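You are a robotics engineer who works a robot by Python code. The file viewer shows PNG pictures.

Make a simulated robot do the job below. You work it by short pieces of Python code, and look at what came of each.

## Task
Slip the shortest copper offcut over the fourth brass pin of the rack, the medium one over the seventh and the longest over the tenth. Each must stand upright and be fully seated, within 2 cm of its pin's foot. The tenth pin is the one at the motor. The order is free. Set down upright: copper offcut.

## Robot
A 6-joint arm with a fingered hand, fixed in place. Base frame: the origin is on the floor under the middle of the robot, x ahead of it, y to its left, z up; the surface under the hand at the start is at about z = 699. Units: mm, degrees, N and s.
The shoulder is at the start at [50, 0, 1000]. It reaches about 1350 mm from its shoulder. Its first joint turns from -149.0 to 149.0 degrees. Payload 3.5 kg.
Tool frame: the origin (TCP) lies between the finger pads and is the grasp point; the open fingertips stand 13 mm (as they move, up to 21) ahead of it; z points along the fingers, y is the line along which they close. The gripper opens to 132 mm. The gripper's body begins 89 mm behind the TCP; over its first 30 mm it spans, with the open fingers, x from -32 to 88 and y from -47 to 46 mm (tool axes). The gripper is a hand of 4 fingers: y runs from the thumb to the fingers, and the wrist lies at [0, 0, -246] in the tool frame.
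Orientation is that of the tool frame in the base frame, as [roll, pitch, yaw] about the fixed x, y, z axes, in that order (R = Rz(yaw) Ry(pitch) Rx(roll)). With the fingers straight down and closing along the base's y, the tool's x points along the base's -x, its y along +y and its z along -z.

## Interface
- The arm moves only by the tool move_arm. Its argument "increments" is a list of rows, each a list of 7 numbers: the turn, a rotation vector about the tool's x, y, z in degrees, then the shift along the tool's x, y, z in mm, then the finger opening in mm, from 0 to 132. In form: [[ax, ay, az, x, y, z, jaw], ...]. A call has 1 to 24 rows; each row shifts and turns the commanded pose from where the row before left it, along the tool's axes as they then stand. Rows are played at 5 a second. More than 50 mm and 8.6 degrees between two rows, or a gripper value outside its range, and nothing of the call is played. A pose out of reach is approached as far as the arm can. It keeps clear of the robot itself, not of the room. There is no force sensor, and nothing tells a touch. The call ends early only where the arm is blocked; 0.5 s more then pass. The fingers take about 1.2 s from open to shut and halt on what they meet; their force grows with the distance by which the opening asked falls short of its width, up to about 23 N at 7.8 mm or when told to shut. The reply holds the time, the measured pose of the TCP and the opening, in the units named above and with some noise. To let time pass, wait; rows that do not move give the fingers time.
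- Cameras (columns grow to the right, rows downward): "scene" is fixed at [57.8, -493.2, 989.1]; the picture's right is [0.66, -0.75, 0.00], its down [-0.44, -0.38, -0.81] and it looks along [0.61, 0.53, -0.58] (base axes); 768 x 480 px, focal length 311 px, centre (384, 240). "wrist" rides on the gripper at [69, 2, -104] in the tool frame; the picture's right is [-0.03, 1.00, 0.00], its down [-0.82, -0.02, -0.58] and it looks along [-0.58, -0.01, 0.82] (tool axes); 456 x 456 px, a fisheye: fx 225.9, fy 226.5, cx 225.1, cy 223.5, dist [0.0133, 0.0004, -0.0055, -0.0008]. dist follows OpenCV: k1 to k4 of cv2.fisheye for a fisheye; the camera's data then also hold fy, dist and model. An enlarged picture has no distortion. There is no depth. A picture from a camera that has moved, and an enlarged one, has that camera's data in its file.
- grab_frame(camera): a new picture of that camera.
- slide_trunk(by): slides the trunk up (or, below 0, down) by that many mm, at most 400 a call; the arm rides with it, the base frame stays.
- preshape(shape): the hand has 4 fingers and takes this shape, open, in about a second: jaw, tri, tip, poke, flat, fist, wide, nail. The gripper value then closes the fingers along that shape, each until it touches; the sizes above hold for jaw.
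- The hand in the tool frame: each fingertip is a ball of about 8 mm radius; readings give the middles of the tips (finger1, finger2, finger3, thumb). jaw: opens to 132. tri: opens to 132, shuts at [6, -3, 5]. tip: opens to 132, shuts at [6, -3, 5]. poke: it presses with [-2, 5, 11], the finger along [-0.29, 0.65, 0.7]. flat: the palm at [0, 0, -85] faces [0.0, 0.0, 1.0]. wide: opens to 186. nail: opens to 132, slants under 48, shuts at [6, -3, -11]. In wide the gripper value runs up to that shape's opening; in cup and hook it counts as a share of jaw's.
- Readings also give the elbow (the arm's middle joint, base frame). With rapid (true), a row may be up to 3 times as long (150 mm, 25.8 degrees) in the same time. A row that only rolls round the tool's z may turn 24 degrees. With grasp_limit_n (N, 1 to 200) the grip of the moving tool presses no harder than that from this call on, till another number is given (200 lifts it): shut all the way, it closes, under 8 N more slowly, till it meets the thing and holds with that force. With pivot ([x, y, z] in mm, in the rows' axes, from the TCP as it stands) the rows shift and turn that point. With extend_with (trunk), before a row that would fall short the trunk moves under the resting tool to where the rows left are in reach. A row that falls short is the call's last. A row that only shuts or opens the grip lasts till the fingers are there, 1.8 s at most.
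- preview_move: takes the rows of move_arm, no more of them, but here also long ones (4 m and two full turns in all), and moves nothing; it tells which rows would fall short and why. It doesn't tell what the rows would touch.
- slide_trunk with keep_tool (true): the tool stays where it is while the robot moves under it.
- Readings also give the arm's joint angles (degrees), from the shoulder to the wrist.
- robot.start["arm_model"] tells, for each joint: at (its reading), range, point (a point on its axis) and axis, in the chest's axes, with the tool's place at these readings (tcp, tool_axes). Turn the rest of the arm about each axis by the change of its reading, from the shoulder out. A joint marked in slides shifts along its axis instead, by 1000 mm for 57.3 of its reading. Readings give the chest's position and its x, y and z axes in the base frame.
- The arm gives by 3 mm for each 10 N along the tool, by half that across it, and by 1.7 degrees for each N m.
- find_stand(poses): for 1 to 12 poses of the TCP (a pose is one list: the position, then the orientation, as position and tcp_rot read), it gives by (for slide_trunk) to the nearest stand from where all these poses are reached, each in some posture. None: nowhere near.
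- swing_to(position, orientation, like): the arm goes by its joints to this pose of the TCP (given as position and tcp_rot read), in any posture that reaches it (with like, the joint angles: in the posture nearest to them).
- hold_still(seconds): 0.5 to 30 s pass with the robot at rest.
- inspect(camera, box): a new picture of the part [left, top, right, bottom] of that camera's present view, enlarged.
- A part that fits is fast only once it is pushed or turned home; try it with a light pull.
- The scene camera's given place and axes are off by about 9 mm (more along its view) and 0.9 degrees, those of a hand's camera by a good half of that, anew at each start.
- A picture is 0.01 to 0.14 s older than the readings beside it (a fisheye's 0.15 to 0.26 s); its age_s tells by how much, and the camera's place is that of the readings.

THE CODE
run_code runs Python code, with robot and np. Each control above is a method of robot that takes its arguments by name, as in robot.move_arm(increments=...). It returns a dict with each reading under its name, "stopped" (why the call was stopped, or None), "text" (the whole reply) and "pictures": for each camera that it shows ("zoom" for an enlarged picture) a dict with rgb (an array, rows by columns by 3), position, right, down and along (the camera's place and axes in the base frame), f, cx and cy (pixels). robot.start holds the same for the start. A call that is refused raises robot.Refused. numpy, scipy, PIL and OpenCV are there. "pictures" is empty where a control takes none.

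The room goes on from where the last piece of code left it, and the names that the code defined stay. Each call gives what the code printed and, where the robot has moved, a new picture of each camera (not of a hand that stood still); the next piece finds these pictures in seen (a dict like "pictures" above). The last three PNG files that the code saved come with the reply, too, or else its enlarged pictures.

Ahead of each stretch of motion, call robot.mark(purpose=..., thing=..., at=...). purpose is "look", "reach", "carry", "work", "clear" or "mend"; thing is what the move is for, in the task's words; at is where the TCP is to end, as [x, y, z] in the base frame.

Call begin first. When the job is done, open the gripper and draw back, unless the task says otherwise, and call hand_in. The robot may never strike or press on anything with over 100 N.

Request:
begin()

```text
The code runs in /workdir/runs/start0.
time: 0.0
position: [804.5, 36.8, 753.6]
tcp_rot: [-179.9, 0.2, -179.9]
grip_width: 132.3
shape: jaw
fingertips: [[17.7, 74.2, 4.7], [-17.6, 73.9, 4.7], [-18.7, -74.3, 5.5], [17.6, -73.4, 4.9]]
joint angles: [-2.8, 0.0, 8.7, 7.1, 0.0, -89.9, -87.2]
elbow: [706.8, 31.2, 1000.0]
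trunk travel left (down, up): [-665.0, 305.0]
chest position: [-0.3, 0.2, 999.1]
chest axes: [[1.0, 0.0004, 0.0], [-0.0004, 1.0, 0.0], [0.0, 0.0, 1.0]]
at 0 s; pictures: scene, wrist
```

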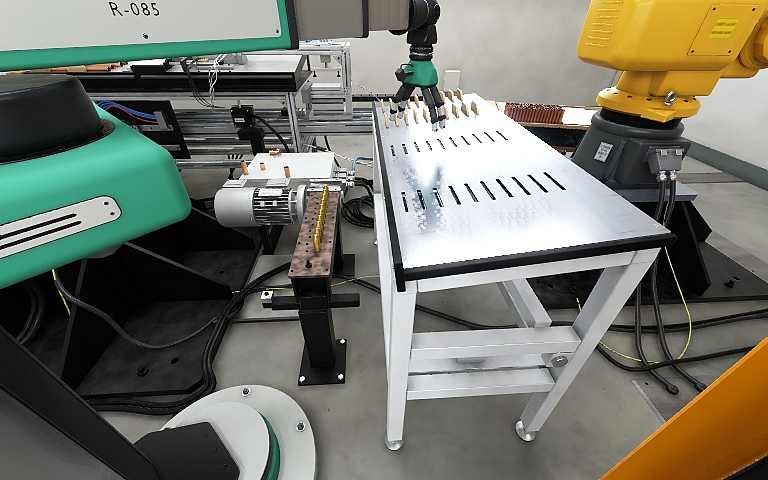

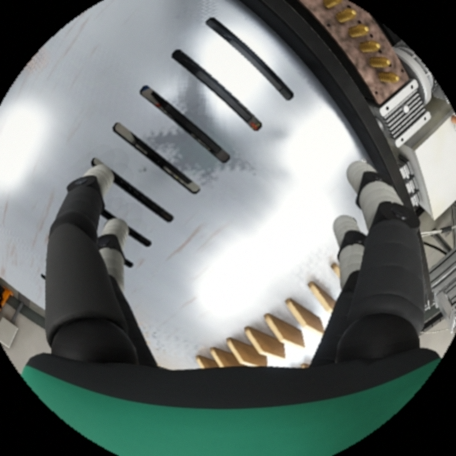

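```python
import json
print(robot.start.keys())
print(robot.start['arm_model'])
for k,p in robot.start['pictures'].items():
    print(k,{a:(b if a!='rgb' else b.shape) for a,b in p.items()})
from PIL import Image
r=robot.inspect(camera='scene',box=[200,130,400,300])
z1=r['pictures']['zoom']; print({a:(b if a!='rgb' else b.shape) for a,b in z1.items()})
r=robot.inspect(camera='scene',box=[225,140,345,210])
z2=r['pictures']['zoom']
r=robot.inspect(camera='scene',box=[270,175,370,290])
z3=r['pictures']['zoom']
```

```text
dict_keys(['stopped', 'text', 'time', 'position', 'tcp_rot', 'grip_width', 'shape', 'fingertips', 'joint angles', 'elbow', 'trunk travel left (down, up)', 'chest position', 'chest axes', 'pictures', 'arm_model'])
{'at': [-2.79, 0.0, 8.65, 7.13, 0.03, -89.94, -87.24], 'range': [[-147.0, 147.0], [0.0, 0.0], [0.0, 18.0], [0.0, 18.0], [-164.0, 164.0], [-115.0, 115.0], [-172.0, 172.0]], 'point': [[50.0, 0.0, -110.0], [50.0, 0.0, 0.0], [560.4, 24.9, 0.0], [704.6, 32.0, 0.0], [704.6, 32.0, 0.0], [804.5, 36.8, 0.0], [804.6, 36.9, -65.0]], 'axis': [[0.0, 0.0, -1.0], [0.0, 0.0, 0.0], [0.9988, 0.0488, 0.0], [0.9988, 0.0488, 0.0], [0.9988, 0.0488, 0.0], [0.0488, -0.9988, -0.0005], [0.0009, 0.0005, -1.0]], 'slides': [False, False, True, True, False, False, False], 'tcp': [804.7, 37.0, -246.3], 'tool_axes': [[-1.0, -0.0007, -0.001], [-0.0007, 1.0, 0.0005], [0.0009, 0.0005, -1.0]]}
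scene {'position': array([  57.8, -493.2,  989.1]), 'right': array([ 0.6561, -0.7546,  0.    ]), 'down': array([-0.4387, -0.3814, -0.8137]), 'along': array([ 0.614 ,  0.5339, -0.5813]), 'f': 311.1, 'cx': 384.0, 'cy': 240.0, 'age_s': 0.047, 'rgb': (480, 768, 3)}
wrist {'position': array([736.1,  37.1, 856.8]), 'right': array([2.440e-02, 9.997e-01, 2.000e-04]), 'down': array([ 0.815 , -0.0201,  0.5789]), 'along': array([ 0.5788, -0.014 , -0.8153]), 'f': 225.9, 'cx': 225.1, 'cy': 223.5, 'fy': 226.5, 'dist': array([ 0.0133,  0.0004, -0.0055, -0.0008]), 'model': 'fisheye', 'age_s': 0.169, 'rgb': (456, 456, 3)}
{'position': array([  57.8, -493.2,  989.1]), 'right': array([ 0.6561, -0.7546,  0.    ]), 'down': array([-0.4387, -0.3814, -0.8137]), 'along': array([ 0.614 ,  0.5339, -0.5813]), 'f': 878.3, 'cx': 621.2, 'cy': 310.6, 'age_s': 0.047, 'rgb': (480, 768, 3)}
at 0 s; pictures: 002_zoom.png, 003_zoom.png, 004_zoom.png
```

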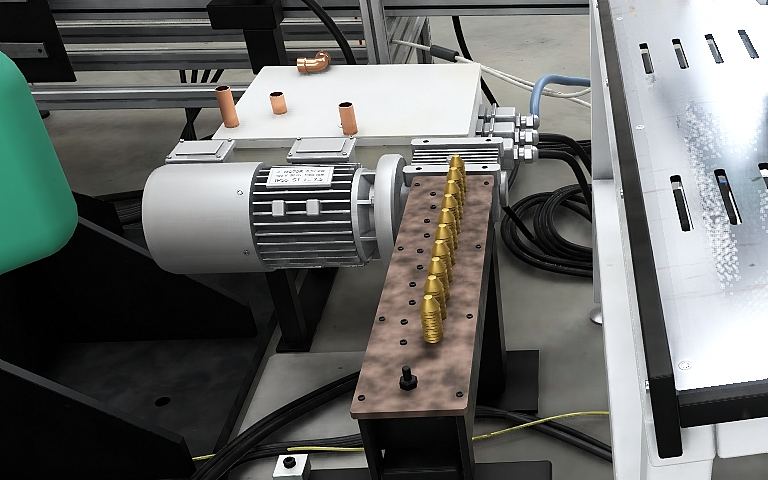

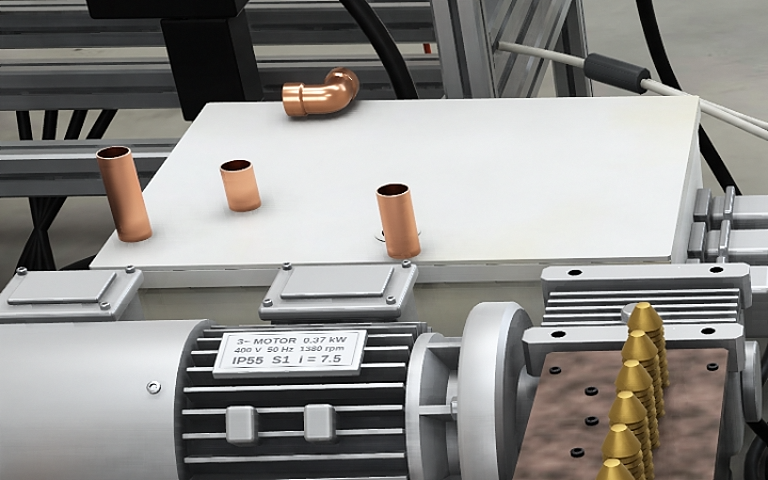

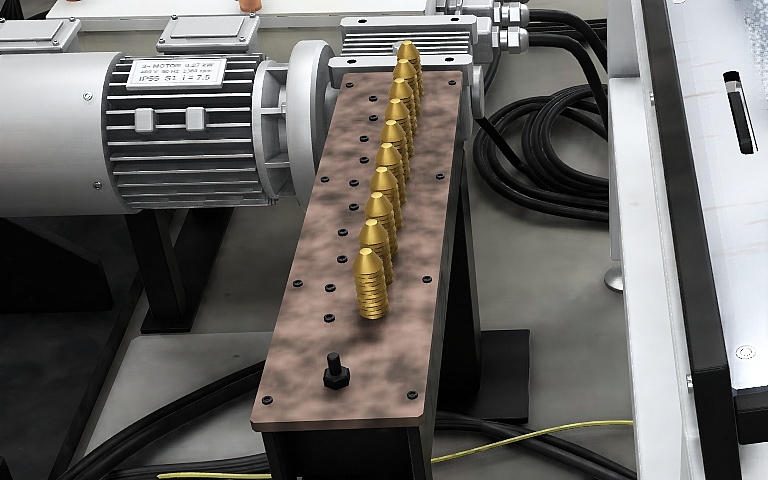

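```python
import cv2
def info(p): return {a:(np.round(b,4) if a!='rgb' and not isinstance(b,str) else (b.shape if a=='rgb' else b)) for a,b in p.items()}
r=robot.inspect(camera='wrist',box=[300,0,456,156]); w1=r['pictures']['zoom']; print(info(w1))
r=robot.inspect(camera='wrist',box=[356,90,456,250]); w2=r['pictures']['zoom']; print(info(w2))
r=robot.inspect(camera='scene',box=[290,180,354,260]); z4=r['pictures']['zoom']; print(info(z4))
print(info(z2)); print(info(z3))
```

```text
{'position': array([736.1,  37.1, 856.8]), 'right': array([2.440e-02, 9.997e-01, 2.000e-04]), 'down': array([ 0.815 , -0.0201,  0.5789]), 'along': array([ 0.5788, -0.014 , -0.8153]), 'f': np.float64(249.7), 'cx': np.float64(-79.6), 'cy': np.float64(535.2), 'age_s': np.float64(0.169), 'rgb': (456, 456, 3)}
{'position': array([736.1,  37.1, 856.8]), 'right': array([2.440e-02, 9.997e-01, 2.000e-04]), 'down': array([ 0.815 , -0.0201,  0.5789]), 'along': array([ 0.5788, -0.014 , -0.8153]), 'f': np.float64(195.7), 'cx': np.float64(36.2), 'cy': np.float64(419.4), 'age_s': np.float64(0.169), 'rgb': (456, 456, 3)}
{'position': array([  57.8, -493.2,  989.1]), 'right': array([ 0.6561, -0.7546,  0.    ]), 'down': array([-0.4387, -0.3814, -0.8137]), 'along': array([ 0.614 ,  0.5339, -0.5813]), 'f': np.float64(1866.4), 'cx': np.float64(756.0), 'cy': np.float64(360.0), 'age_s': np.float64(0.047), 'rgb': (480, 768, 3)}
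{'position': array([  57.8, -493.2,  989.1]), 'right': array([ 0.6561, -0.7546,  0.    ]), 'down': array([-0.4387, -0.3814, -0.8137]), 'along': array([ 0.614 ,  0.5339, -0.5813]), 'f': np.float64(1990.8), 'cx': np.float64(1017.6), 'cy': np.float64(656.0), 'age_s': np.float64(0.047), 'rgb': (480, 768, 3)}
{'position': array([  57.8, -493.2,  989.1]), 'right': array([ 0.6561, -0.7546,  0.    ]), 'down': array([-0.4387, -0.3814, -0.8137]), 'along': array([ 0.614 ,  0.5339, -0.5813]), 'f': np.float64(1298.4), 'cx': np.float64(651.1), 'cy': np.float64(271.3), 'age_s': np.float64(0.047), 'rgb': (480, 768, 3)}
at 0 s; pictures: 005_zoom.png, 006_zoom.png, 007_zoom.png
```

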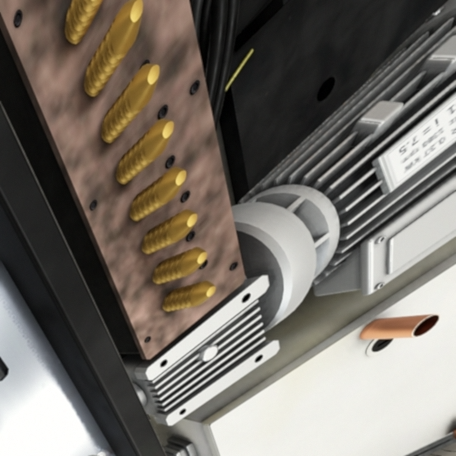

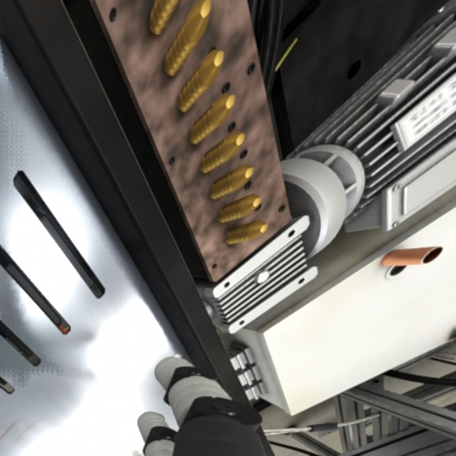

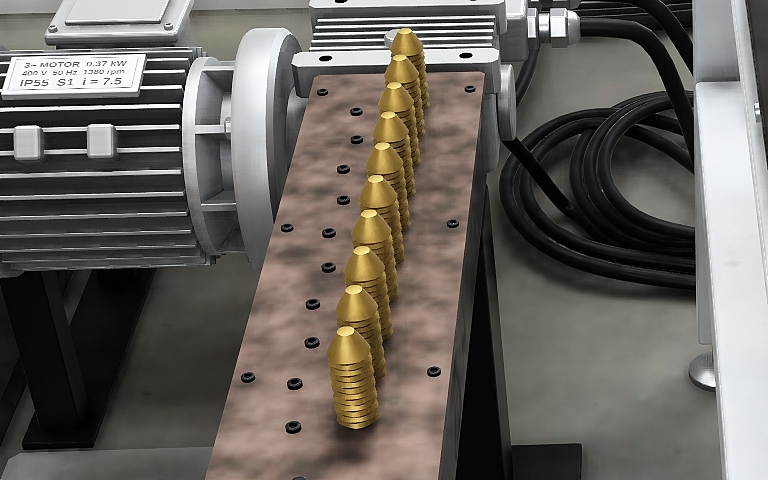

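```python
def ray(p,u,v):
    if p.get('model')=='fisheye':
        K=np.array([[p['f'],0,p['cx']],[0,p['fy'],p['cy']],[0,0,1]])
        x,y=cv2.fisheye.undistortPoints(np.array([[[u,v]]],float),K,np.array(p['dist'],float))[0,0]
    else:
        x=(u-p['cx'])/p['f']; y=(v-p['cy'])/p['f']
    d=np.array(p['along'])+x*np.array(p['right'])+y*np.array(p['down'])
    return np.array(p['position'],float), d/np.linalg.norm(d)
def tri(*obs):
    A=np.zeros((3,3));b=np.zeros(3);R=[ray(*o) for o in obs]
    for o,d in R:
        M=np.eye(3)-np.outer(d,d);A+=M;b+=M@o
    X=np.linalg.solve(A,b)
    return X,[round(float(np.linalg.norm(np.cross(X-o,d))),1) for o,d in R]
def onz(p,u,v,z):
    o,d=ray(p,u,v);return o+d*(z-o[2])/d[2]
def proj(p,X):
    q=np.array(X,float)-p['position'];x,y,z=q@p['right'],q@p['down'],q@p['along']
    if p.get('model')=='fisheye':
        r=np.hypot(x,y);t=np.arctan2(r,z);k=p['dist'];td=t*(1+k[0]*t**2+k[1]*t**4+k[2]*t**6+k[3]*t**8)
        return np.array([p['cx']+p['f']*td*x/r,p['cy']+p['fy']*td*y/r])
    return np.array([p['cx']+p['f']*x/z,p['cy']+p['f']*y/z])
np.set_printoptions(precision=1,suppress=True)
S={10:(405,31),9:(401,58),8:(394,85),7:(388,114),6:(382,145),5:(375,178),4:(368,213),3:(361,250),2:(354,289),1:(345,330)}
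W={10:(211,291),9:(202,257),8:(192,219),7:(181,177),6:(168,129),5:(153,74),4:(136,11)}
for k in W: print(k,tri((z4,*S[k]),(w1,*W[k])))
print('med top',tri((z2,393,190),(w1,426,325)))
print('med bot',tri((z2,403,251),(w1,371,330)))
print('screw',tri((z4,470,89),(w1,148,339)),tri((z4,322,92),(w1,233,267)),tri((z4,452,224),(w1,93,205)),tri((z4,287,228),(w1,195,88)))
print('plate corner',tri((z2,699,97),(w2,291,414)))
```

```text
10 (array([688.4, 334. , 503.5]), [1.8, 1.8])
9 (array([664.2, 309.7, 503. ]), [2.3, 2.3])
8 (array([639.6, 286.3, 502.7]), [1.9, 1.9])
7 (array([615.6, 263. , 502.1]), [2.0, 2.0])
6 (array([591.3, 239.2, 501.5]), [2.1, 2.1])
5 (array([566.8, 215.4, 500.8]), [2.1, 2.1])
4 (array([542.4, 191.7, 499.9]), [2.2, 2.2])
med top (array([719.4, 620.1, 482.7]), [0.4, 0.4])
med bot (array([720.7, 624. , 438.3]), [0.7, 0.7])
screw (array([724.7, 324. , 454.3]), [2.2, 2.2]) (array([662.1, 388.6, 454.2]), [1.1, 1.1]) (array([613.7, 215.7, 450.9]), [2.2, 2.2]) (array([550.8, 280.2, 451.7]), [2.1, 2.1])
plate corner (array([1025. ,  671.2,  448.8]), [1.0, 1.0])
at 0 s; pictures: none, as the robot has not moved
```

```python
sc=robot.start['pictures']['scene']; wr=robot.start['pictures']['wrist']
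for nm,uv in dict(near_left=(404,268),left_far=(374,103),near_right=(672,235),mid=(385,170)).items():
    print(nm,onz(sc,*uv,699))
for zz in (435,440,445):
  print(zz)
  for nm,(b,t,w) in dict(long=((135,235),(114,152),34),short=((245,205),(236,165),32),med=((403,251),(393,190),34)).items():
    B=onz(z2,*b,zz); o,d=ray(z2,*t); s=((B-o)[:2]@d[:2])/(d[:2]@d[:2]); T=o+s*d
    print(nm,B,T,'len',round(T[2]-zz,1),'dia',round(w/z2['f']*((T-o)@z2['along']),1))
for uv in [(90,268),(208,102),(699,97),(672,262),(320,105)]: print(onz(z2,*uv,440))
print('pin dia',42/z4['f']*((np.array([470,120,480])-z4['position'])@z4['along']))
r=robot.inspect(camera='scene',box=[235,150,299,190]); z5=r['pictures']['zoom']; print(info(z5))
r=robot.inspect(camera='scene',box=[340,20,500,160]); z6=r['pictures']['zoom']
r=robot.inspect(camera='scene',box=[130,20,400,220]); z7=r['pictures']['zoom']
```

```text
near_left [ 331.1 -293.3  699. ]
left_far [1080.6  451.5  699. ]
near_right [ 685.  -574.1  699. ]
mid [578.6 -43.5 699. ]
435
long [620.9 791.9 435. ] [621.9 791.5 493.6] len 58.6 dia 22.5
short [698.2 781.4 435. ] [698.5 781.3 464.3] len 29.3 dia 22.2
med [725.1 632.2 435. ] [726.  631.7 477.9] len 42.9 dia 22.3
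440
long [615.9 780.3 440. ] [616.9 779.9 498. ] len 58.0 dia 22.3
short [692.4 769.9 440. ] [692.7 769.8 469. ] len 29.0 dia 22.0
med [719.1 622.1 440. ] [720.  621.5 482.5] len 42.5 dia 22.1
445
long [610.8 768.7 445. ] [611.8 768.3 502.5] len 57.5 dia 22.1
short [686.6 758.4 445. ] [686.9 758.3 473.7] len 28.7 dia 21.8
med [713.  611.9 445. ] [714.  611.4 487.1] len 42.1 dia 21.9
[569.3 753.6 440. ]
[783.9 972.  440. ]
[1041.7  692.3  440. ]
[824.7 474.2 440. ]
[837.3 900.6 440. ]
pin dia 19.7222249357051
{'position': array([  57.8, -493.2,  989.1]), 'right': array([ 0.7, -0.8,  0. ]), 'down': array([-0.4, -0.4, -0.8]), 'along': array([ 0.6,  0.5, -0.6]), 'f': np.float64(3732.8), 'cx': np.float64(1788.0), 'cy': np.float64(1080.0), 'age_s': np.float64(0.047), 'rgb': (480, 768, 3)}
at 0 s; pictures: 008_zoom.png, 009_zoom.png, 010_zoom.png
```

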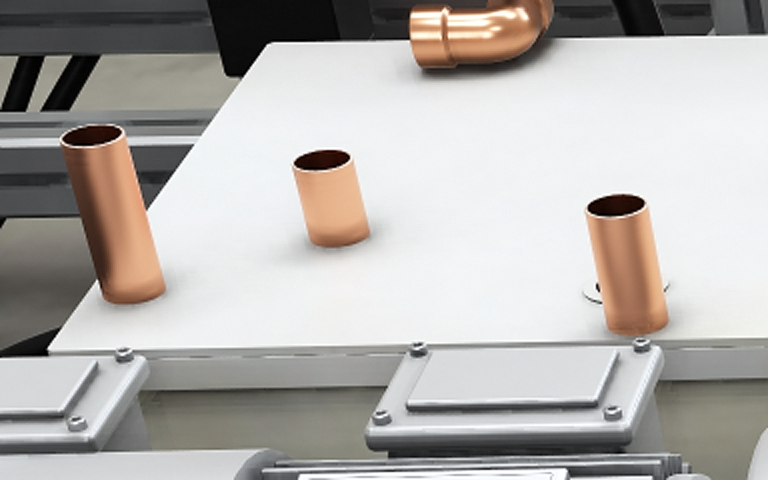

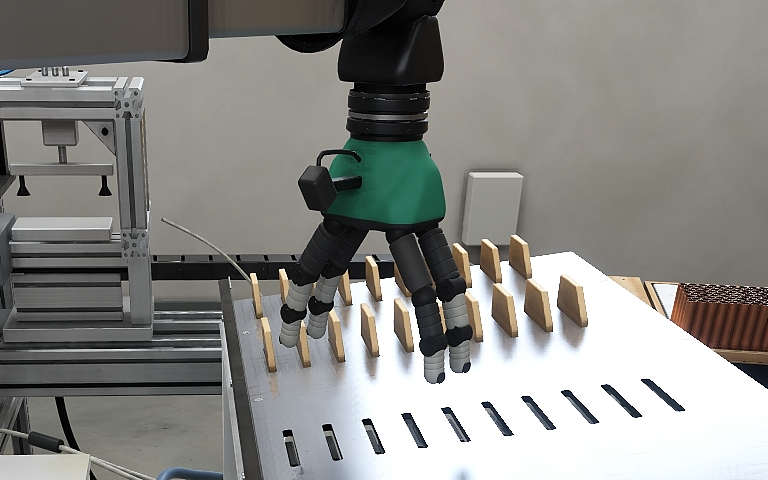

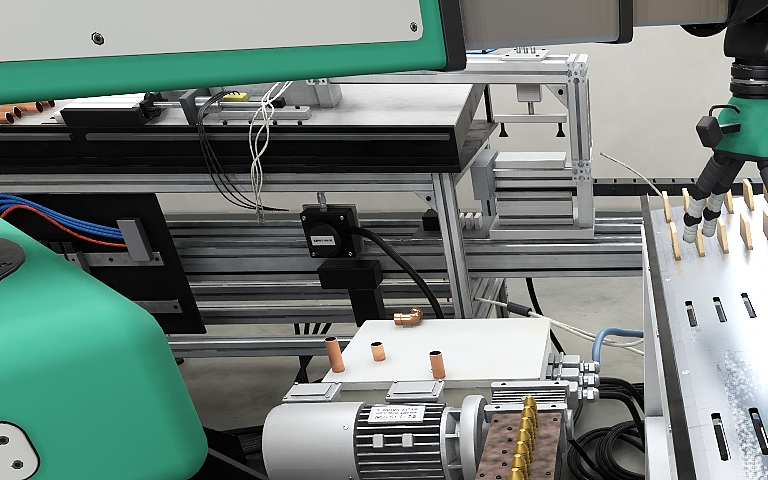

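```python
from scipy.spatial.transform import Rotation as Rot
for rows in ([[0,0,0,0,0,20,132]],[[0,0,0,0,0,-40,132]],[[0,0,0,0,0,-80,132]],[[0,0,0,0,0,-150,132]],[[0,0,-45,150,600,0,132],[0,0,0,0,0,40,132],[0,0,0,0,0,40,132],[0,0,0,0,0,200,132]]):
    r=robot.preview_move(increments=rows); print(rows,'\n',r['text'],'\n')
print(robot.find_stand(poses=[[616,780,485,180,0,225],[688,334,495,180,0,225]])['text'])
print(robot.find_stand(poses=[[616,780,485,180,0,225],[688,334,580,180,0,225]])['text'])
print(robot.find_stand(poses=[[542,192,470,180,0,225]])['text'])
```

```text
[[0, 0, 0, 0, 0, 20, 132]] 
 would fall short: row 1 (row 1: the arm can't take that pose from this posture; short by 20.0 mm and 0.0 degrees; no clear posture reaches the last pose from here; with extend_with the robot looks for a place from which the rows are in reach)
fingertips at the last pose, as now bent (base frame): [[787.0, 111.0, 728.0], [823.0, 111.0, 729.0], [823.0, -37.0, 728.0], [787.0, -37.0, 728.0]] 

[[0, 0, 0, 0, 0, -40, 132]] 
 would fall short: row 1 (row 1: the arm can't take that pose from this posture; short by 41.0 mm and 0.0 degrees; no clear posture reaches the last pose from here; with extend_with the robot looks for a place from which the rows are in reach)
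fingertips at the last pose, as now bent (base frame): [[787.0, 111.0, 788.0], [823.0, 111.0, 789.0], [823.0, -37.0, 788.0], [787.0, -37.0, 788.0]] 

[[0, 0, 0, 0, 0, -80, 132]] 
 would fall short: row 1 (row 1: the arm can't take that pose from this posture; short by 81.0 mm and 0.0 degrees; no clear posture reaches the last pose from here; with extend_with the robot looks for a place from which the rows are in reach)
fingertips at the last pose, as now bent (base frame): [[787.0, 111.0, 828.0], [823.0, 111.0, 829.0], [823.0, -37.0, 828.0], [787.0, -37.0, 828.0]] 

[[0, 0, 0, 0, 0, -150, 132]] 
 would fall short: row 1 (row 1: the arm can't take that pose from this posture; short by 151.0 mm and 0.0 degrees; the last pose is in reach with the trunk moved by 150.0 mm; with extend_with the robot looks for a place from which the rows are in reach)
fingertips at the last pose, as now bent (base frame): [[787.0, 111.0, 898.0], [823.0, 111.0, 899.0], [823.0, -37.0, 898.0], [787.0, -37.0, 898.0]] 

[[0, 0, -45, 150, 600, 0, 132], [0, 0, 0, 0, 0, 40, 132], [0, 0, 0, 0, 0, 40, 132], [0, 0, 0, 0, 0, 200, 132]] 
 would fall short: row 2, 3, 4 (row 2: the arm can't take that pose from this posture; short by 38.0 mm and 0.0 degrees; no clear posture reaches the last pose from here; with extend_with the robot looks for a place from which the rows are in reach)
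fingertips at the last pose, as now bent (base frame): [[590.0, 677.0, 469.0], [615.0, 702.0, 469.0], [720.0, 597.0, 469.0], [694.0, 572.0, 469.0]] 

by: None
by: None
by: None
at 0 s; pictures: scene, wrist
```

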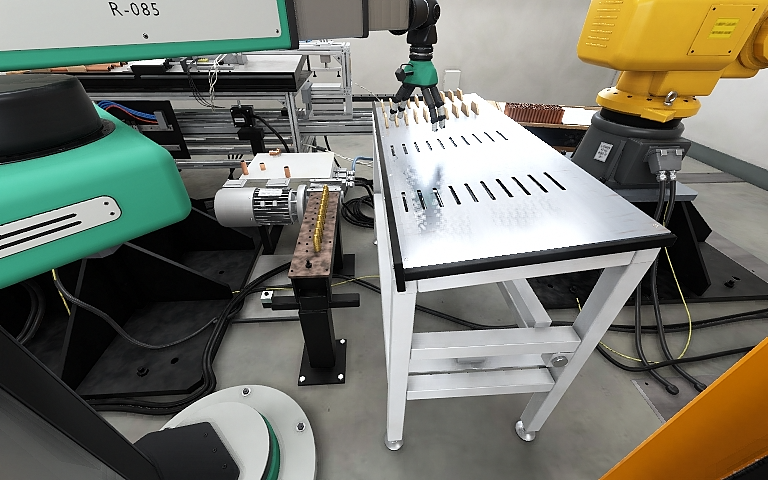

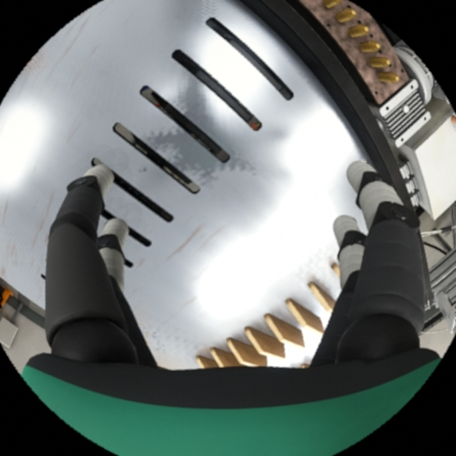

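```python
robot.mark(purpose='reach',thing='longest copper offcut',at=[616,780,485])
r=robot.preshape(shape='tri'); print(r['text'])
r0=robot.grab_frame(camera='wrist'); 
Image.fromarray(r0['pictures']['wrist']['rgb']).resize((912,912),Image.LANCZOS).save('a.png')
```

```text
time: 0.9
position: [804.5, 36.5, 753.6]
tcp_rot: [-179.9, 0.2, -179.9]
grip_width: 132.3
shape: tri
fingertips: [[17.7, 74.2, 4.7], [-17.6, 73.9, 4.7], [-18.7, -74.3, 5.5], [17.6, -73.4, 4.9]]
joint angles: [-2.8, 0.0, 8.7, 7.1, 0.0, -89.9, -87.3]
elbow: [706.8, 31.2, 1000.0]
trunk travel left (down, up): [-665.0, 305.0]
chest position: [-0.3, 0.2, 999.1]
chest axes: [[1.0, 0.0, 0.0], [0.0, 1.0, 0.0], [0.0, 0.0, 1.0]]
at 1 s; pictures: scene, wrist, a.png
```

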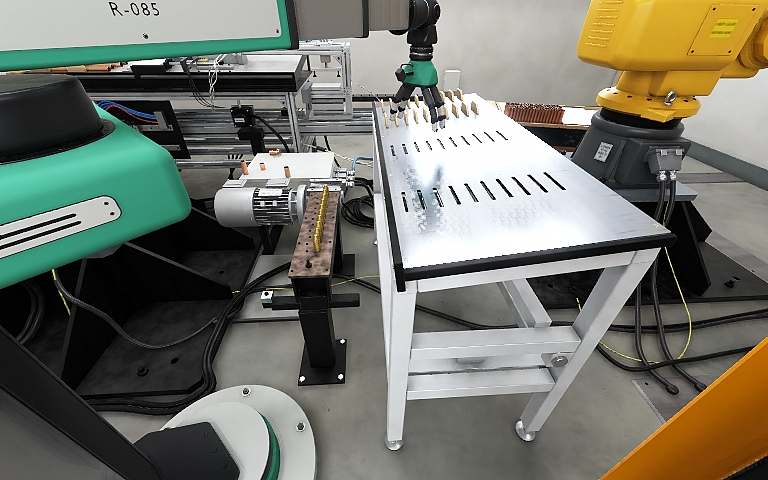

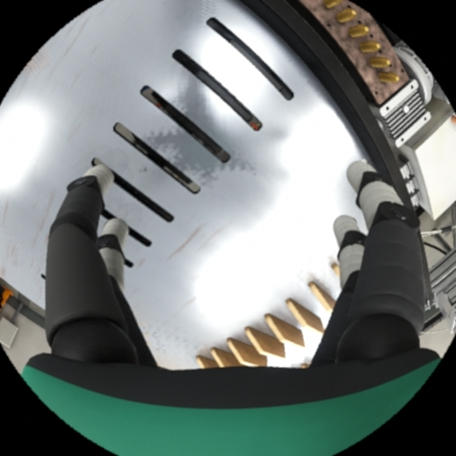

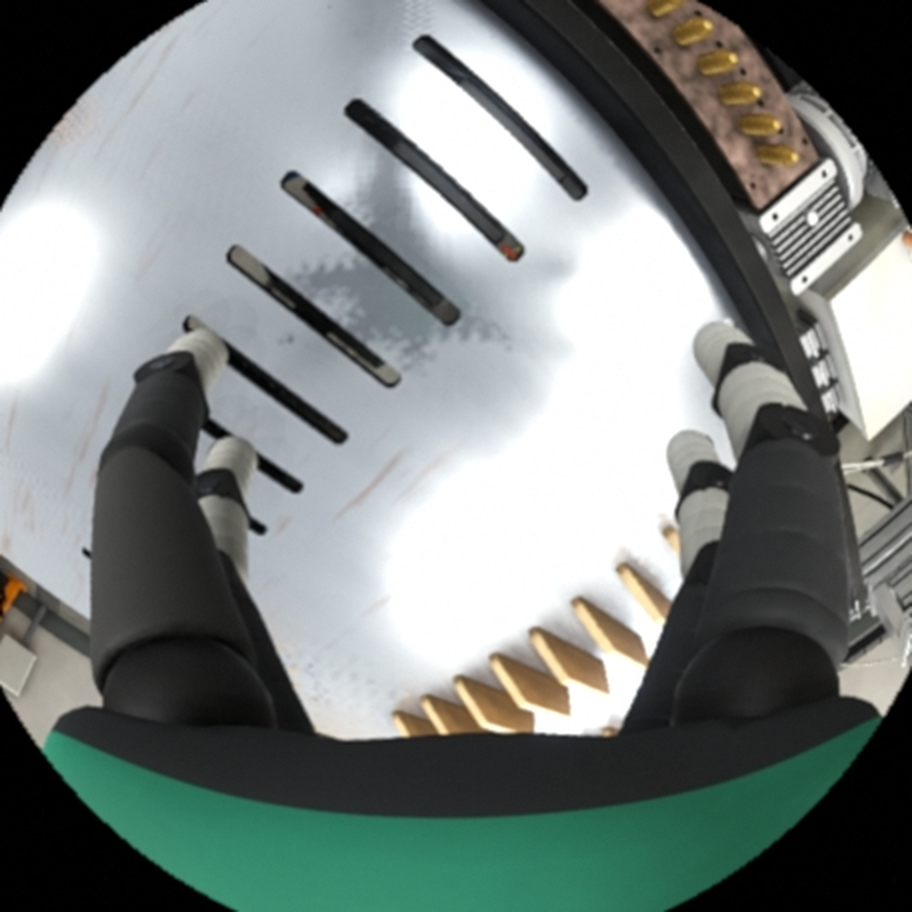

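```python
cmd=dict(xy=np.array([804.6,36.8]),yaw=180.0,jaw=132.0)
def Rz(yaw): return Rot.from_euler('xyz',[180,0,yaw],degrees=True).as_matrix()
def plan(xy,yaw=None,jaw=None,step=36,n=None):
    xy=np.array(xy,float); yaw=cmd['yaw'] if yaw is None else yaw; jaw=cmd['jaw'] if jaw is None else jaw
    D=np.linalg.norm(xy-cmd['xy'])
    if n is None: n=int(max(1,np.ceil(D/step)+ (2 if D>40 else 0),np.ceil(abs(yaw-cmd['yaw'])/6)))
    w=np.array([min(1,(i+1)/3,(n-i)/3) for i in range(n)],float); w/=w.sum()
    rows=[];y=cmd['yaw'];s=0
    for wi in w:
        d=Rz(y).T@np.r_[(xy-cmd['xy'])*wi,0]; dy=(yaw-cmd['yaw'])*wi; s+=wi
        rows.append([0,0,float(-dy),float(d[0]),float(d[1]),0,float(np.clip(cmd['jaw']+(jaw-cmd['jaw'])*s,0,132))]); y+=dy
    return rows,dict(xy=xy,yaw=yaw,jaw=jaw)
def brief(r): print({k:r[k] for k in ('stopped','time','position','tcp_rot','grip_width','fingertips','joint angles','chest position') if k in r})
def go(xy,yaw=None,jaw=None,step=36,n=None,**kw):
    global last
    rows,new=plan(xy,yaw,jaw,step,n)
    r=robot.move_arm(increments=rows,**kw); cmd.update(new); last=r; brief(r); return r
def trunk(by):
    global last
    r=robot.slide_trunk(by=float(by)); last=r; brief(r); return r
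rows,_=plan([730,330],200,60); print(robot.preview_move(increments=rows)['text'])
r=go([730,330],200,60); A=r
pa=robot.grab_frame(camera='wrist')['pictures']['wrist']
Image.fromarray(pa['rgb']).resize((912,912),Image.LANCZOS).save('a.png')
```

```text
every row is in reach
fingertips at the last pose, as now bent (base frame): [[688.0, 394.0, 749.0], [722.0, 406.0, 749.0], [772.0, 267.0, 749.0], [738.0, 255.0, 748.0]]
{'stopped': None, 'time': 3.7, 'position': [732.0, 330.0, 754.5], 'tcp_rot': [-179.8, -0.1, -160.0], 'grip_width': 54.6, 'fingertips': [[17.4, 33.9, 5.1], [-18.0, 34.2, 4.9], [-18.3, -34.0, 4.8], [17.7, -34.3, 4.0]], 'joint angles': [-26.0, 0.0, 8.6, 7.2, -0.2, -90.1, -84.2], 'chest position': [-0.3, 0.2, 999.1]}
at 4 s; pictures: scene, wrist, a.png
```

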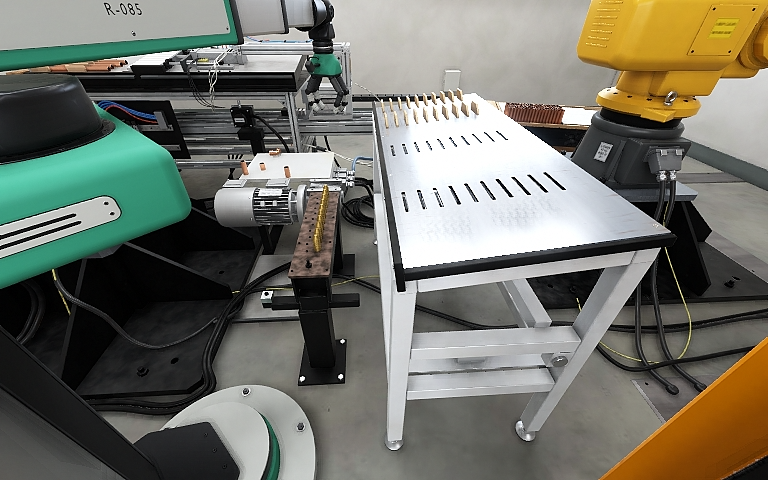

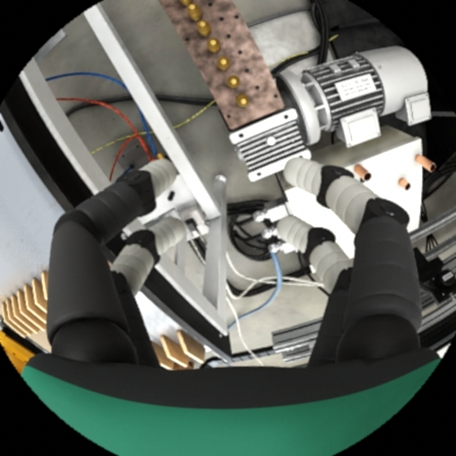

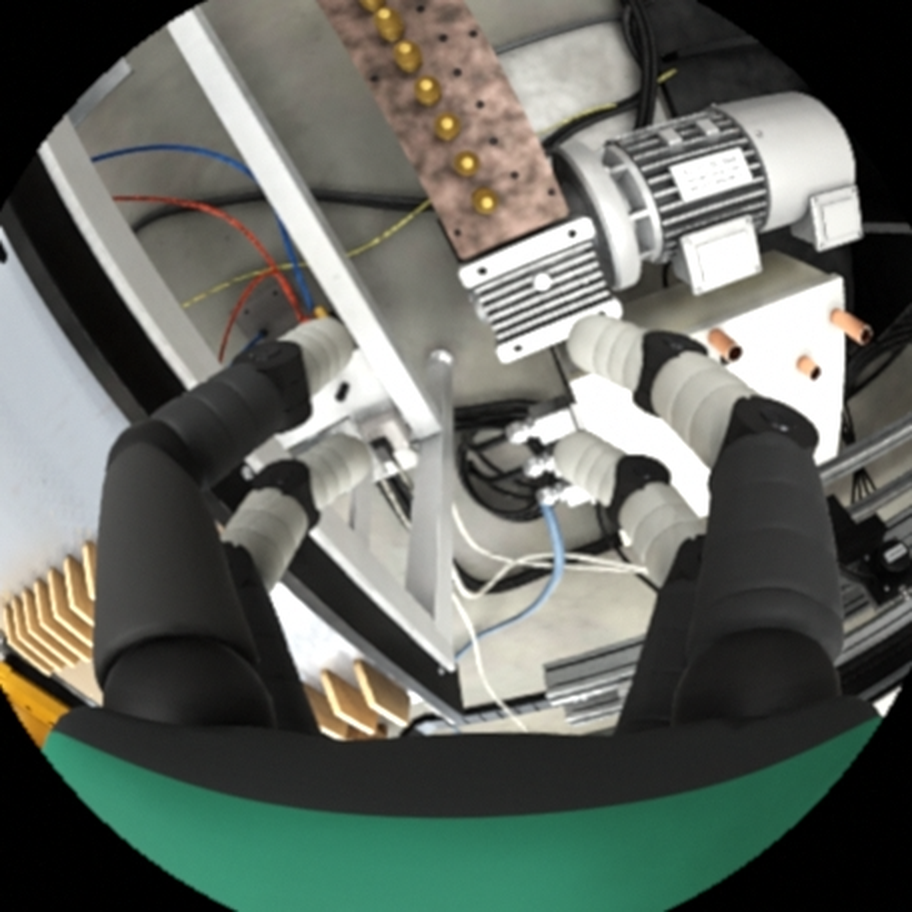

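```python
def zoom(cam,box):
    p=robot.inspect(camera=cam,box=[float(b) for b in box])['pictures']['zoom']; return p
def save(p,name,k=2):
    Image.fromarray(p['rgb']).resize((p['rgb'].shape[1]*k,p['rgb'].shape[0]*k),Image.BICUBIC).save(name)
a1=zoom('wrist',[195,35,271,111]); a2=zoom('wrist',[170,0,246,76]); a3=zoom('wrist',[350,130,440,220])
for p in (a1,a2,a3): print(p['position'],p['f'],p['cx'],p['cy'],p['age_s'])
save(a1,'a1.png');save(a2,'a2.png');save(a3,'a3.png')
ax=[zoom('wrist',[215,95,315,195]),zoom('wrist',[270,130,346,206]),zoom('wrist',[120,130,196,206])]
```

```text
[666.1 306.5 857.5] 805.2 189.5 890.7 0.174
[666.1 306.5 857.5] 581.9 297.8 897.2 0.174
[666.1 306.5 857.5] 499.7 -307.1 397.7 0.174
at 4 s; pictures: a1.png, a2.png, a3.png
```

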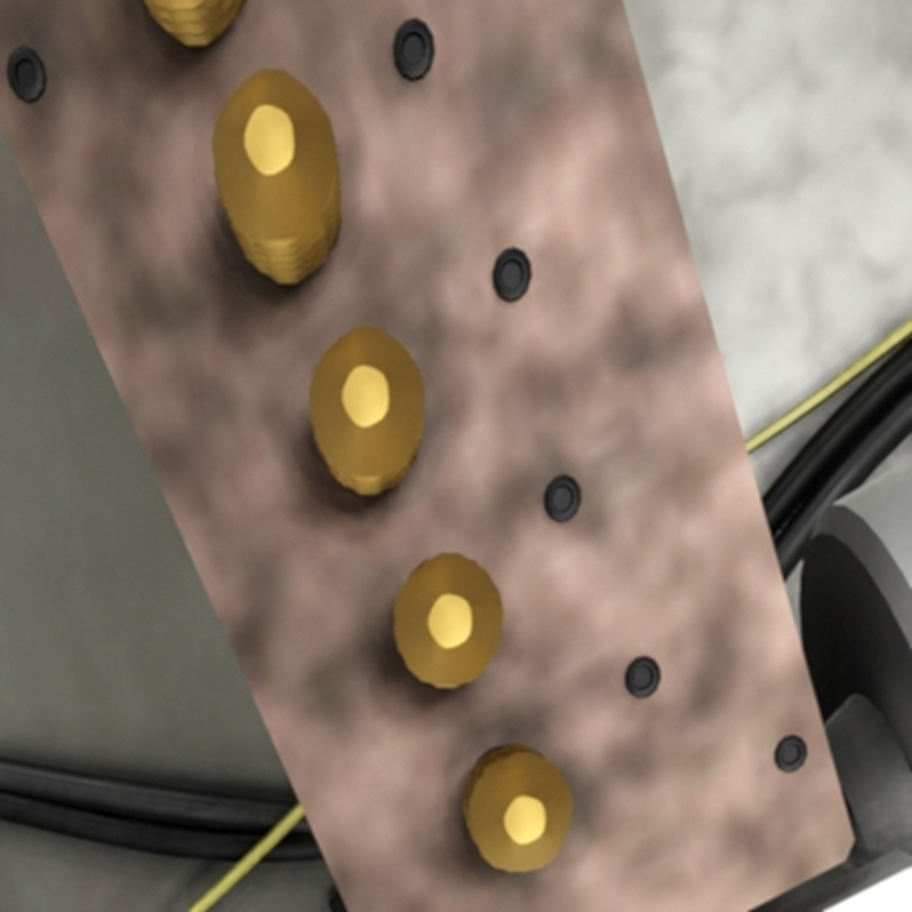

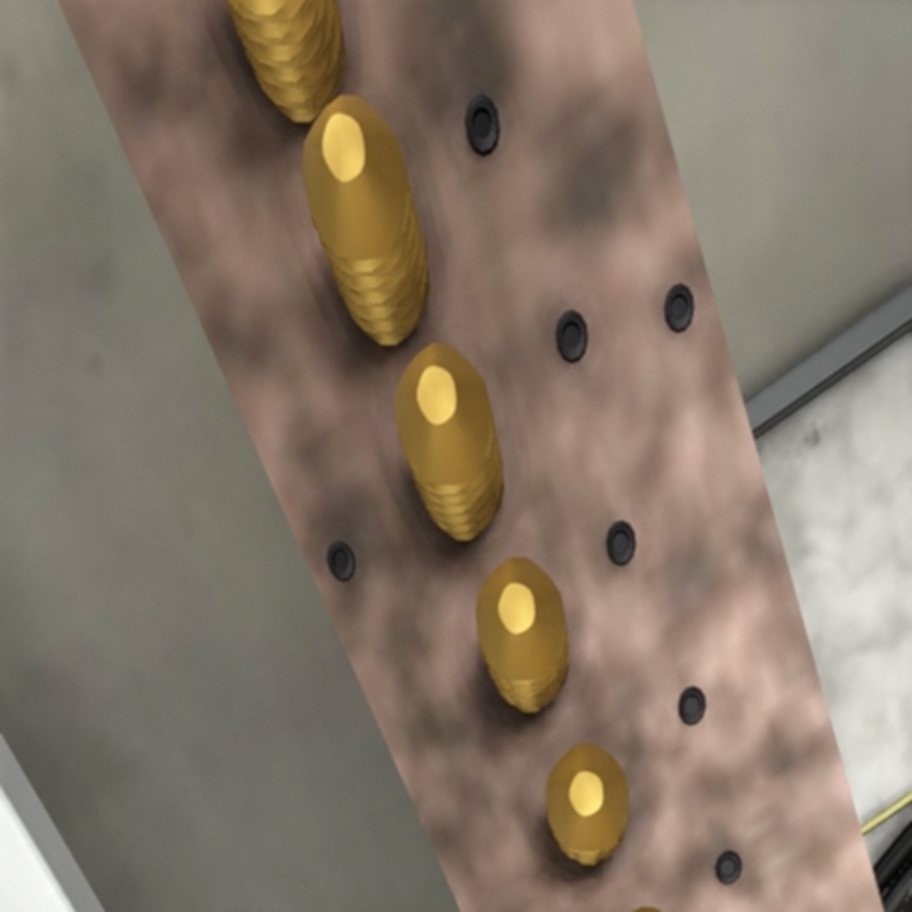

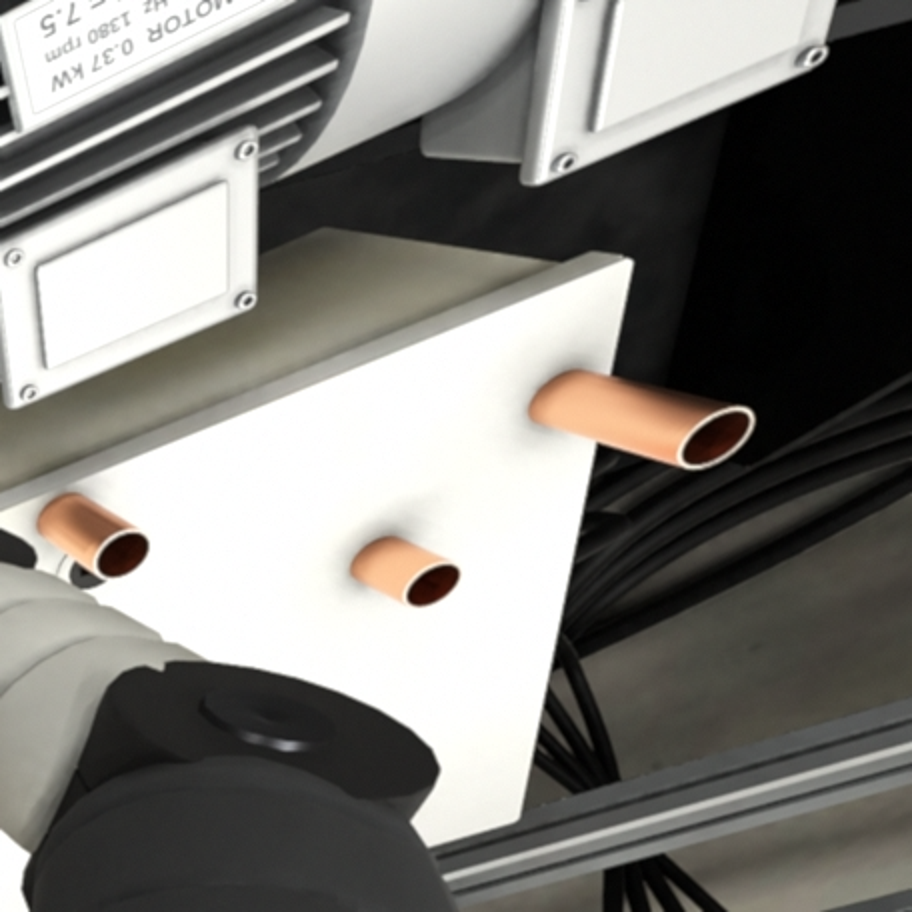

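```python
def h(u,v,k=2): return ((u+0.5)/k-0.5,(v+0.5)/k-0.5)
A1={7:h(269,139),8:h(365,396),9:h(450,620),10:h(524,820)}
A2={5:h(344,146),6:h(437,394),7:h(517,608),8:h(586,793)}
for k in range(5,11):
    p,uv=(a1,A1[k]) if k in A1 else (a2,A2[k])
    print(k,'scene+A',tri((z4,*S[k]),(p,*uv)),'start+A',tri((w1,*W[k]),(p,*uv)))
T5=dict(long=(92,135),short=(322,160),med=(616,205))
TA=dict(long=h(716,437),short=h(432,584),med=h(122,554))
for k in T5: print(k,tri((z5,*T5[k]),(a3,*TA[k])))
print('med start+A',tri((w1,426,325),(a3,*TA['med'])))
print('corner',tri((z5,48,354),(a3,*h(633,262))))
def ortho(p,c,z,half=25,res=0.1):
    n=int(2*half/res); g=(np.arange(n)-(n-1)/2)*res
    X=np.stack([c[0]+g[None,:]+0*g[:,None],c[1]-g[:,None]+0*g[None,:],np.full((n,n),z)],-1)
    q=X-p['position'];zz=q@p['along']
    u=p['cx']+p['f']*(q@p['right'])/zz; v=p['cy']+p['f']*(q@p['down'])/zz
    return cv2.remap(np.ascontiguousarray(p['rgb']),u.astype('f4'),v.astype('f4'),cv2.INTER_CUBIC)
ims=[ortho(a1,onz(a1,*A1[9],488),488,20)]
for k in T5:
    X=tri((z5,*T5[k]),(a3,*TA[k]))[0]; ims.append(ortho(a3,onz(a3,*TA[k],X[2]),X[2],20))
Image.fromarray(np.vstack([np.hstack(ims[:2]),np.hstack(ims[2:])])).save('o.png')
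```

```text
5 scene+A (array([564.5, 216.6, 499.9]), [4.1, 4.1]) start+A (array([562.1, 218.9, 497.6]), [1.6, 1.6])
6 scene+A (array([589.1, 240.7, 500.3]), [4.3, 4.3]) start+A (array([586.8, 243.3, 497.8]), [1.6, 1.6])
7 scene+A (array([613.6, 264.8, 500.7]), [4.2, 4.2]) start+A (array([611.4, 267.5, 498.2]), [1.6, 1.6])
8 scene+A (array([638.1, 288.9, 500.9]), [4.3, 4.3]) start+A (array([635.8, 291.7, 497.7]), [1.4, 1.4])
9 scene+A (array([662.6, 312.7, 500.8]), [4.8, 4.8]) start+A (array([660.3, 316.2, 497.6]), [1.6, 1.6])
10 scene+A (array([686.8, 336.9, 501.6]), [4.4, 4.4]) start+A (array([685.1, 340.4, 497.8]), [1.7, 1.7])
long (array([611.5, 769.8, 502.5]), [0.4, 0.4])
short (array([685.4, 757.6, 474.8]), [1.1, 1.1])
med (array([715.3, 619. , 486.1]), [2.8, 2.8])
med start+A (array([717.2, 634.3, 472.2]), [2.0, 2.0])
corner (array([568.4, 755.1, 440.3]), [1.6, 1.6])
at 4 s; pictures: o.png
```

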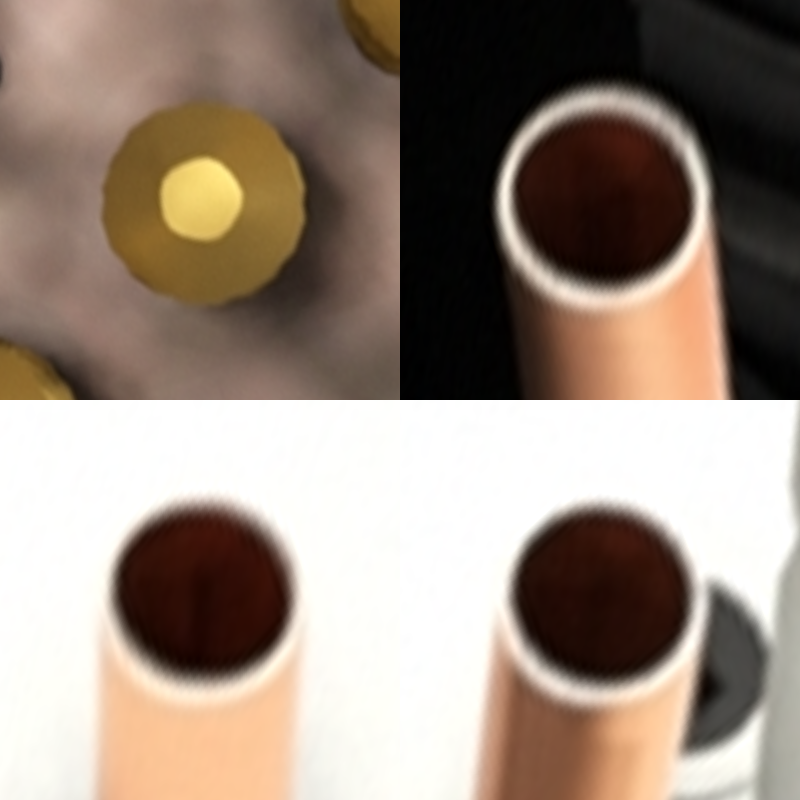

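```python
np.set_printoptions(precision=2,suppress=True)
def avg(n=8):
    rs=[robot.grab_frame(camera='wrist') for _ in range(n)]
    return rs
rs=avg(6); print(rs[0].keys()); print(rs[0]['text'])
for r in rs: 
    p=r['pictures']['wrist']; print(r.get('position'),r.get('tcp_rot'),p['position'],np.round(p['along']*1000,1),np.round(p['right']*1000,1))
def toolR(r): return Rot.from_euler('xyz',r['tcp_rot'],degrees=True).as_matrix()
fb=[zoom('wrist',[270,130,346,206]),zoom('wrist',[120,130,196,206]),zoom('wrist',[260,190,336,266]),zoom('wrist',[130,190,206,266])]
R=toolR(A);P=np.array(A['position'])
pw=rs[0]['pictures']['wrist']
print('cam in tool',R.T@(pw['position']-P),R.T@pw['right'],R.T@pw['down'],R.T@pw['along'])
def sphere_outline(p,C,rad=8,n=60):
    d=C-p['position'];L=np.linalg.norm(d);d=d/L;e1=np.cross(d,[0.3,0.5,0.1]);e1/=np.linalg.norm(e1);e2=np.cross(d,e1)
    a=np.arcsin(rad/L)
    return np.array([proj(p,p['position']+100*(d*np.cos(a)+np.sin(a)*(e1*np.cos(t)+e2*np.sin(t)))) for t in np.linspace(0,2*np.pi,n)])
ims=[]
for p in fb:
    im=np.ascontiguousarray(p['rgb']).copy()
    for t in A['fingertips']:
        for q in sphere_outline(p,P+R@np.array(t)): cv2.circle(im,(int(round(q[0])),int(round(q[1]))),1,(255,0,0),-1)
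    ims.append(im)
Image.fromarray(np.vstack([np.hstack([ims[1],ims[0]]),np.hstack([ims[3],ims[2]])])).save('o.png')
```

```text
dict_keys(['stopped', 'text', 'taken', 'pictures'])
taken
None None [666.1 306.5 857.5] [ 546.7  181.9 -817.3] [-321.8  946.8   -4.5]
None None [666.1 306.5 857.5] [ 546.7  181.9 -817.3] [-321.8  946.8   -4.5]
None None [666.1 306.5 857.5] [ 546.7  181.9 -817.3] [-321.8  946.8   -4.5]
None None [666.1 306.5 857.5] [ 546.7  181.9 -817.3] [-321.8  946.8   -4.5]
None None [666.1 306.5 857.5] [ 546.7  181.9 -817.3] [-321.8  946.8   -4.5]
None None [666.1 306.5 857.5] [ 546.7  181.9 -817.3] [-321.8  946.8   -4.5]
cam in tool [  70.14    0.1  -102.88] [-0.02  1.    0.  ] [-0.82 -0.02 -0.58] [-0.58 -0.01  0.82]
at 4 s; pictures: o.png
```

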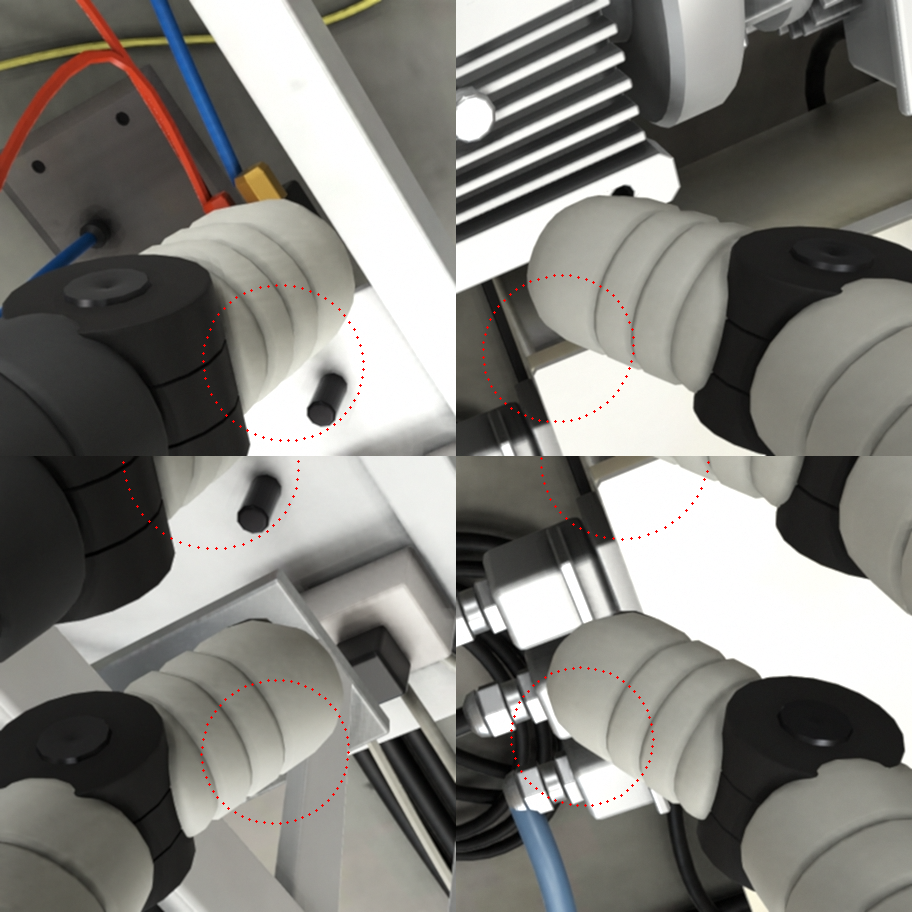

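```python
r=go([627,792],224.7,48); B=r
pb=robot.grab_frame(camera='wrist')['pictures']['wrist']
print(pb['position'],pb['right']*1000,pb['along']*1000)
R=toolR(B);P=np.array(B['position']); print('cam in tool',R.T@(pb['position']-P))
Image.fromarray(pb['rgb']).resize((912,912),Image.LANCZOS).save('a.png')
```

```text
{'stopped': None, 'time': 7.4, 'position': [627.2, 792.3, 753.3], 'tcp_rot': [-179.9, -0.2, -135.4], 'grip_width': 47.9, 'fingertips': [[18.0, 32.4, 5.0], [-18.3, 31.8, 4.5], [-17.7, -32.0, 5.6], [18.6, -31.9, 5.5]], 'joint angles': [-54.0, 0.0, 15.0, 13.8, -0.2, -90.2, -80.7], 'chest position': [-0.3, 0.2, 999.1]}
[577.6 743.9 858.3] [-684.7  728.7   -2.9] [ 421.7  393.1 -817.2]
cam in tool [  69.67    0.18 -104.76]
at 7 s; pictures: scene, wrist, a.png
```

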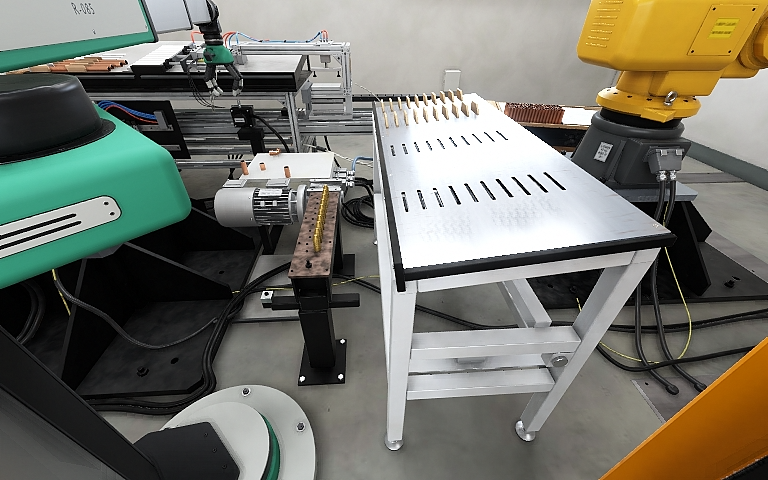

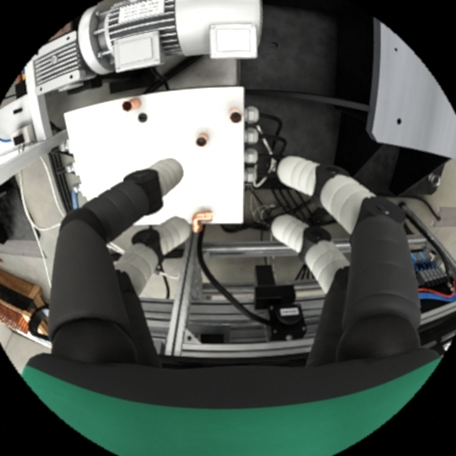

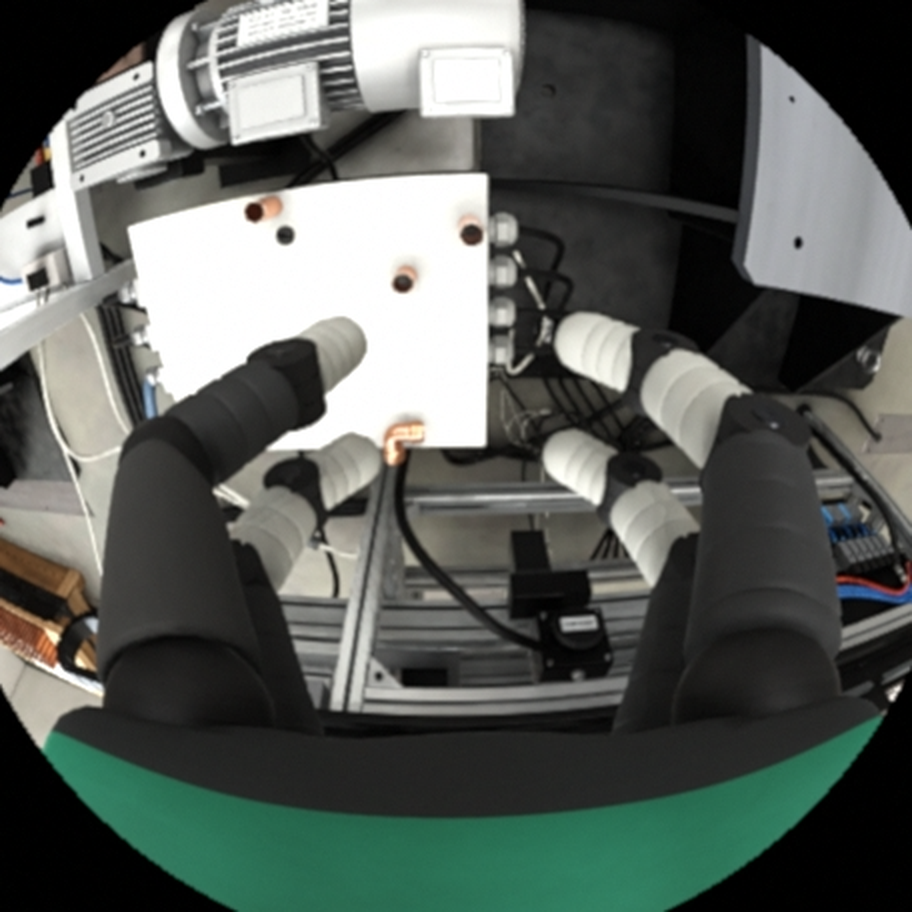

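```python
b1=zoom('wrist',[180,80,256,156]); b2=zoom('wrist',[100,60,176,136]); b3=zoom('wrist',[30,25,106,101]); b4=zoom('wrist',[195,5,271,81])
fb2=[zoom('wrist',[250,135,326,211]),zoom('wrist',[130,135,206,211]),zoom('wrist',[250,190,326,266]),zoom('wrist',[135,190,211,266])]
save(b1,'a1.png');save(b2,'a2.png')
Image.fromarray(np.vstack([np.hstack([b3['rgb'],b4['rgb']]),np.hstack([ax[0]['rgb'],a3['rgb']])])).save('o.png')
```

```text
at 7 s; pictures: a1.png, a2.png, o.png
```

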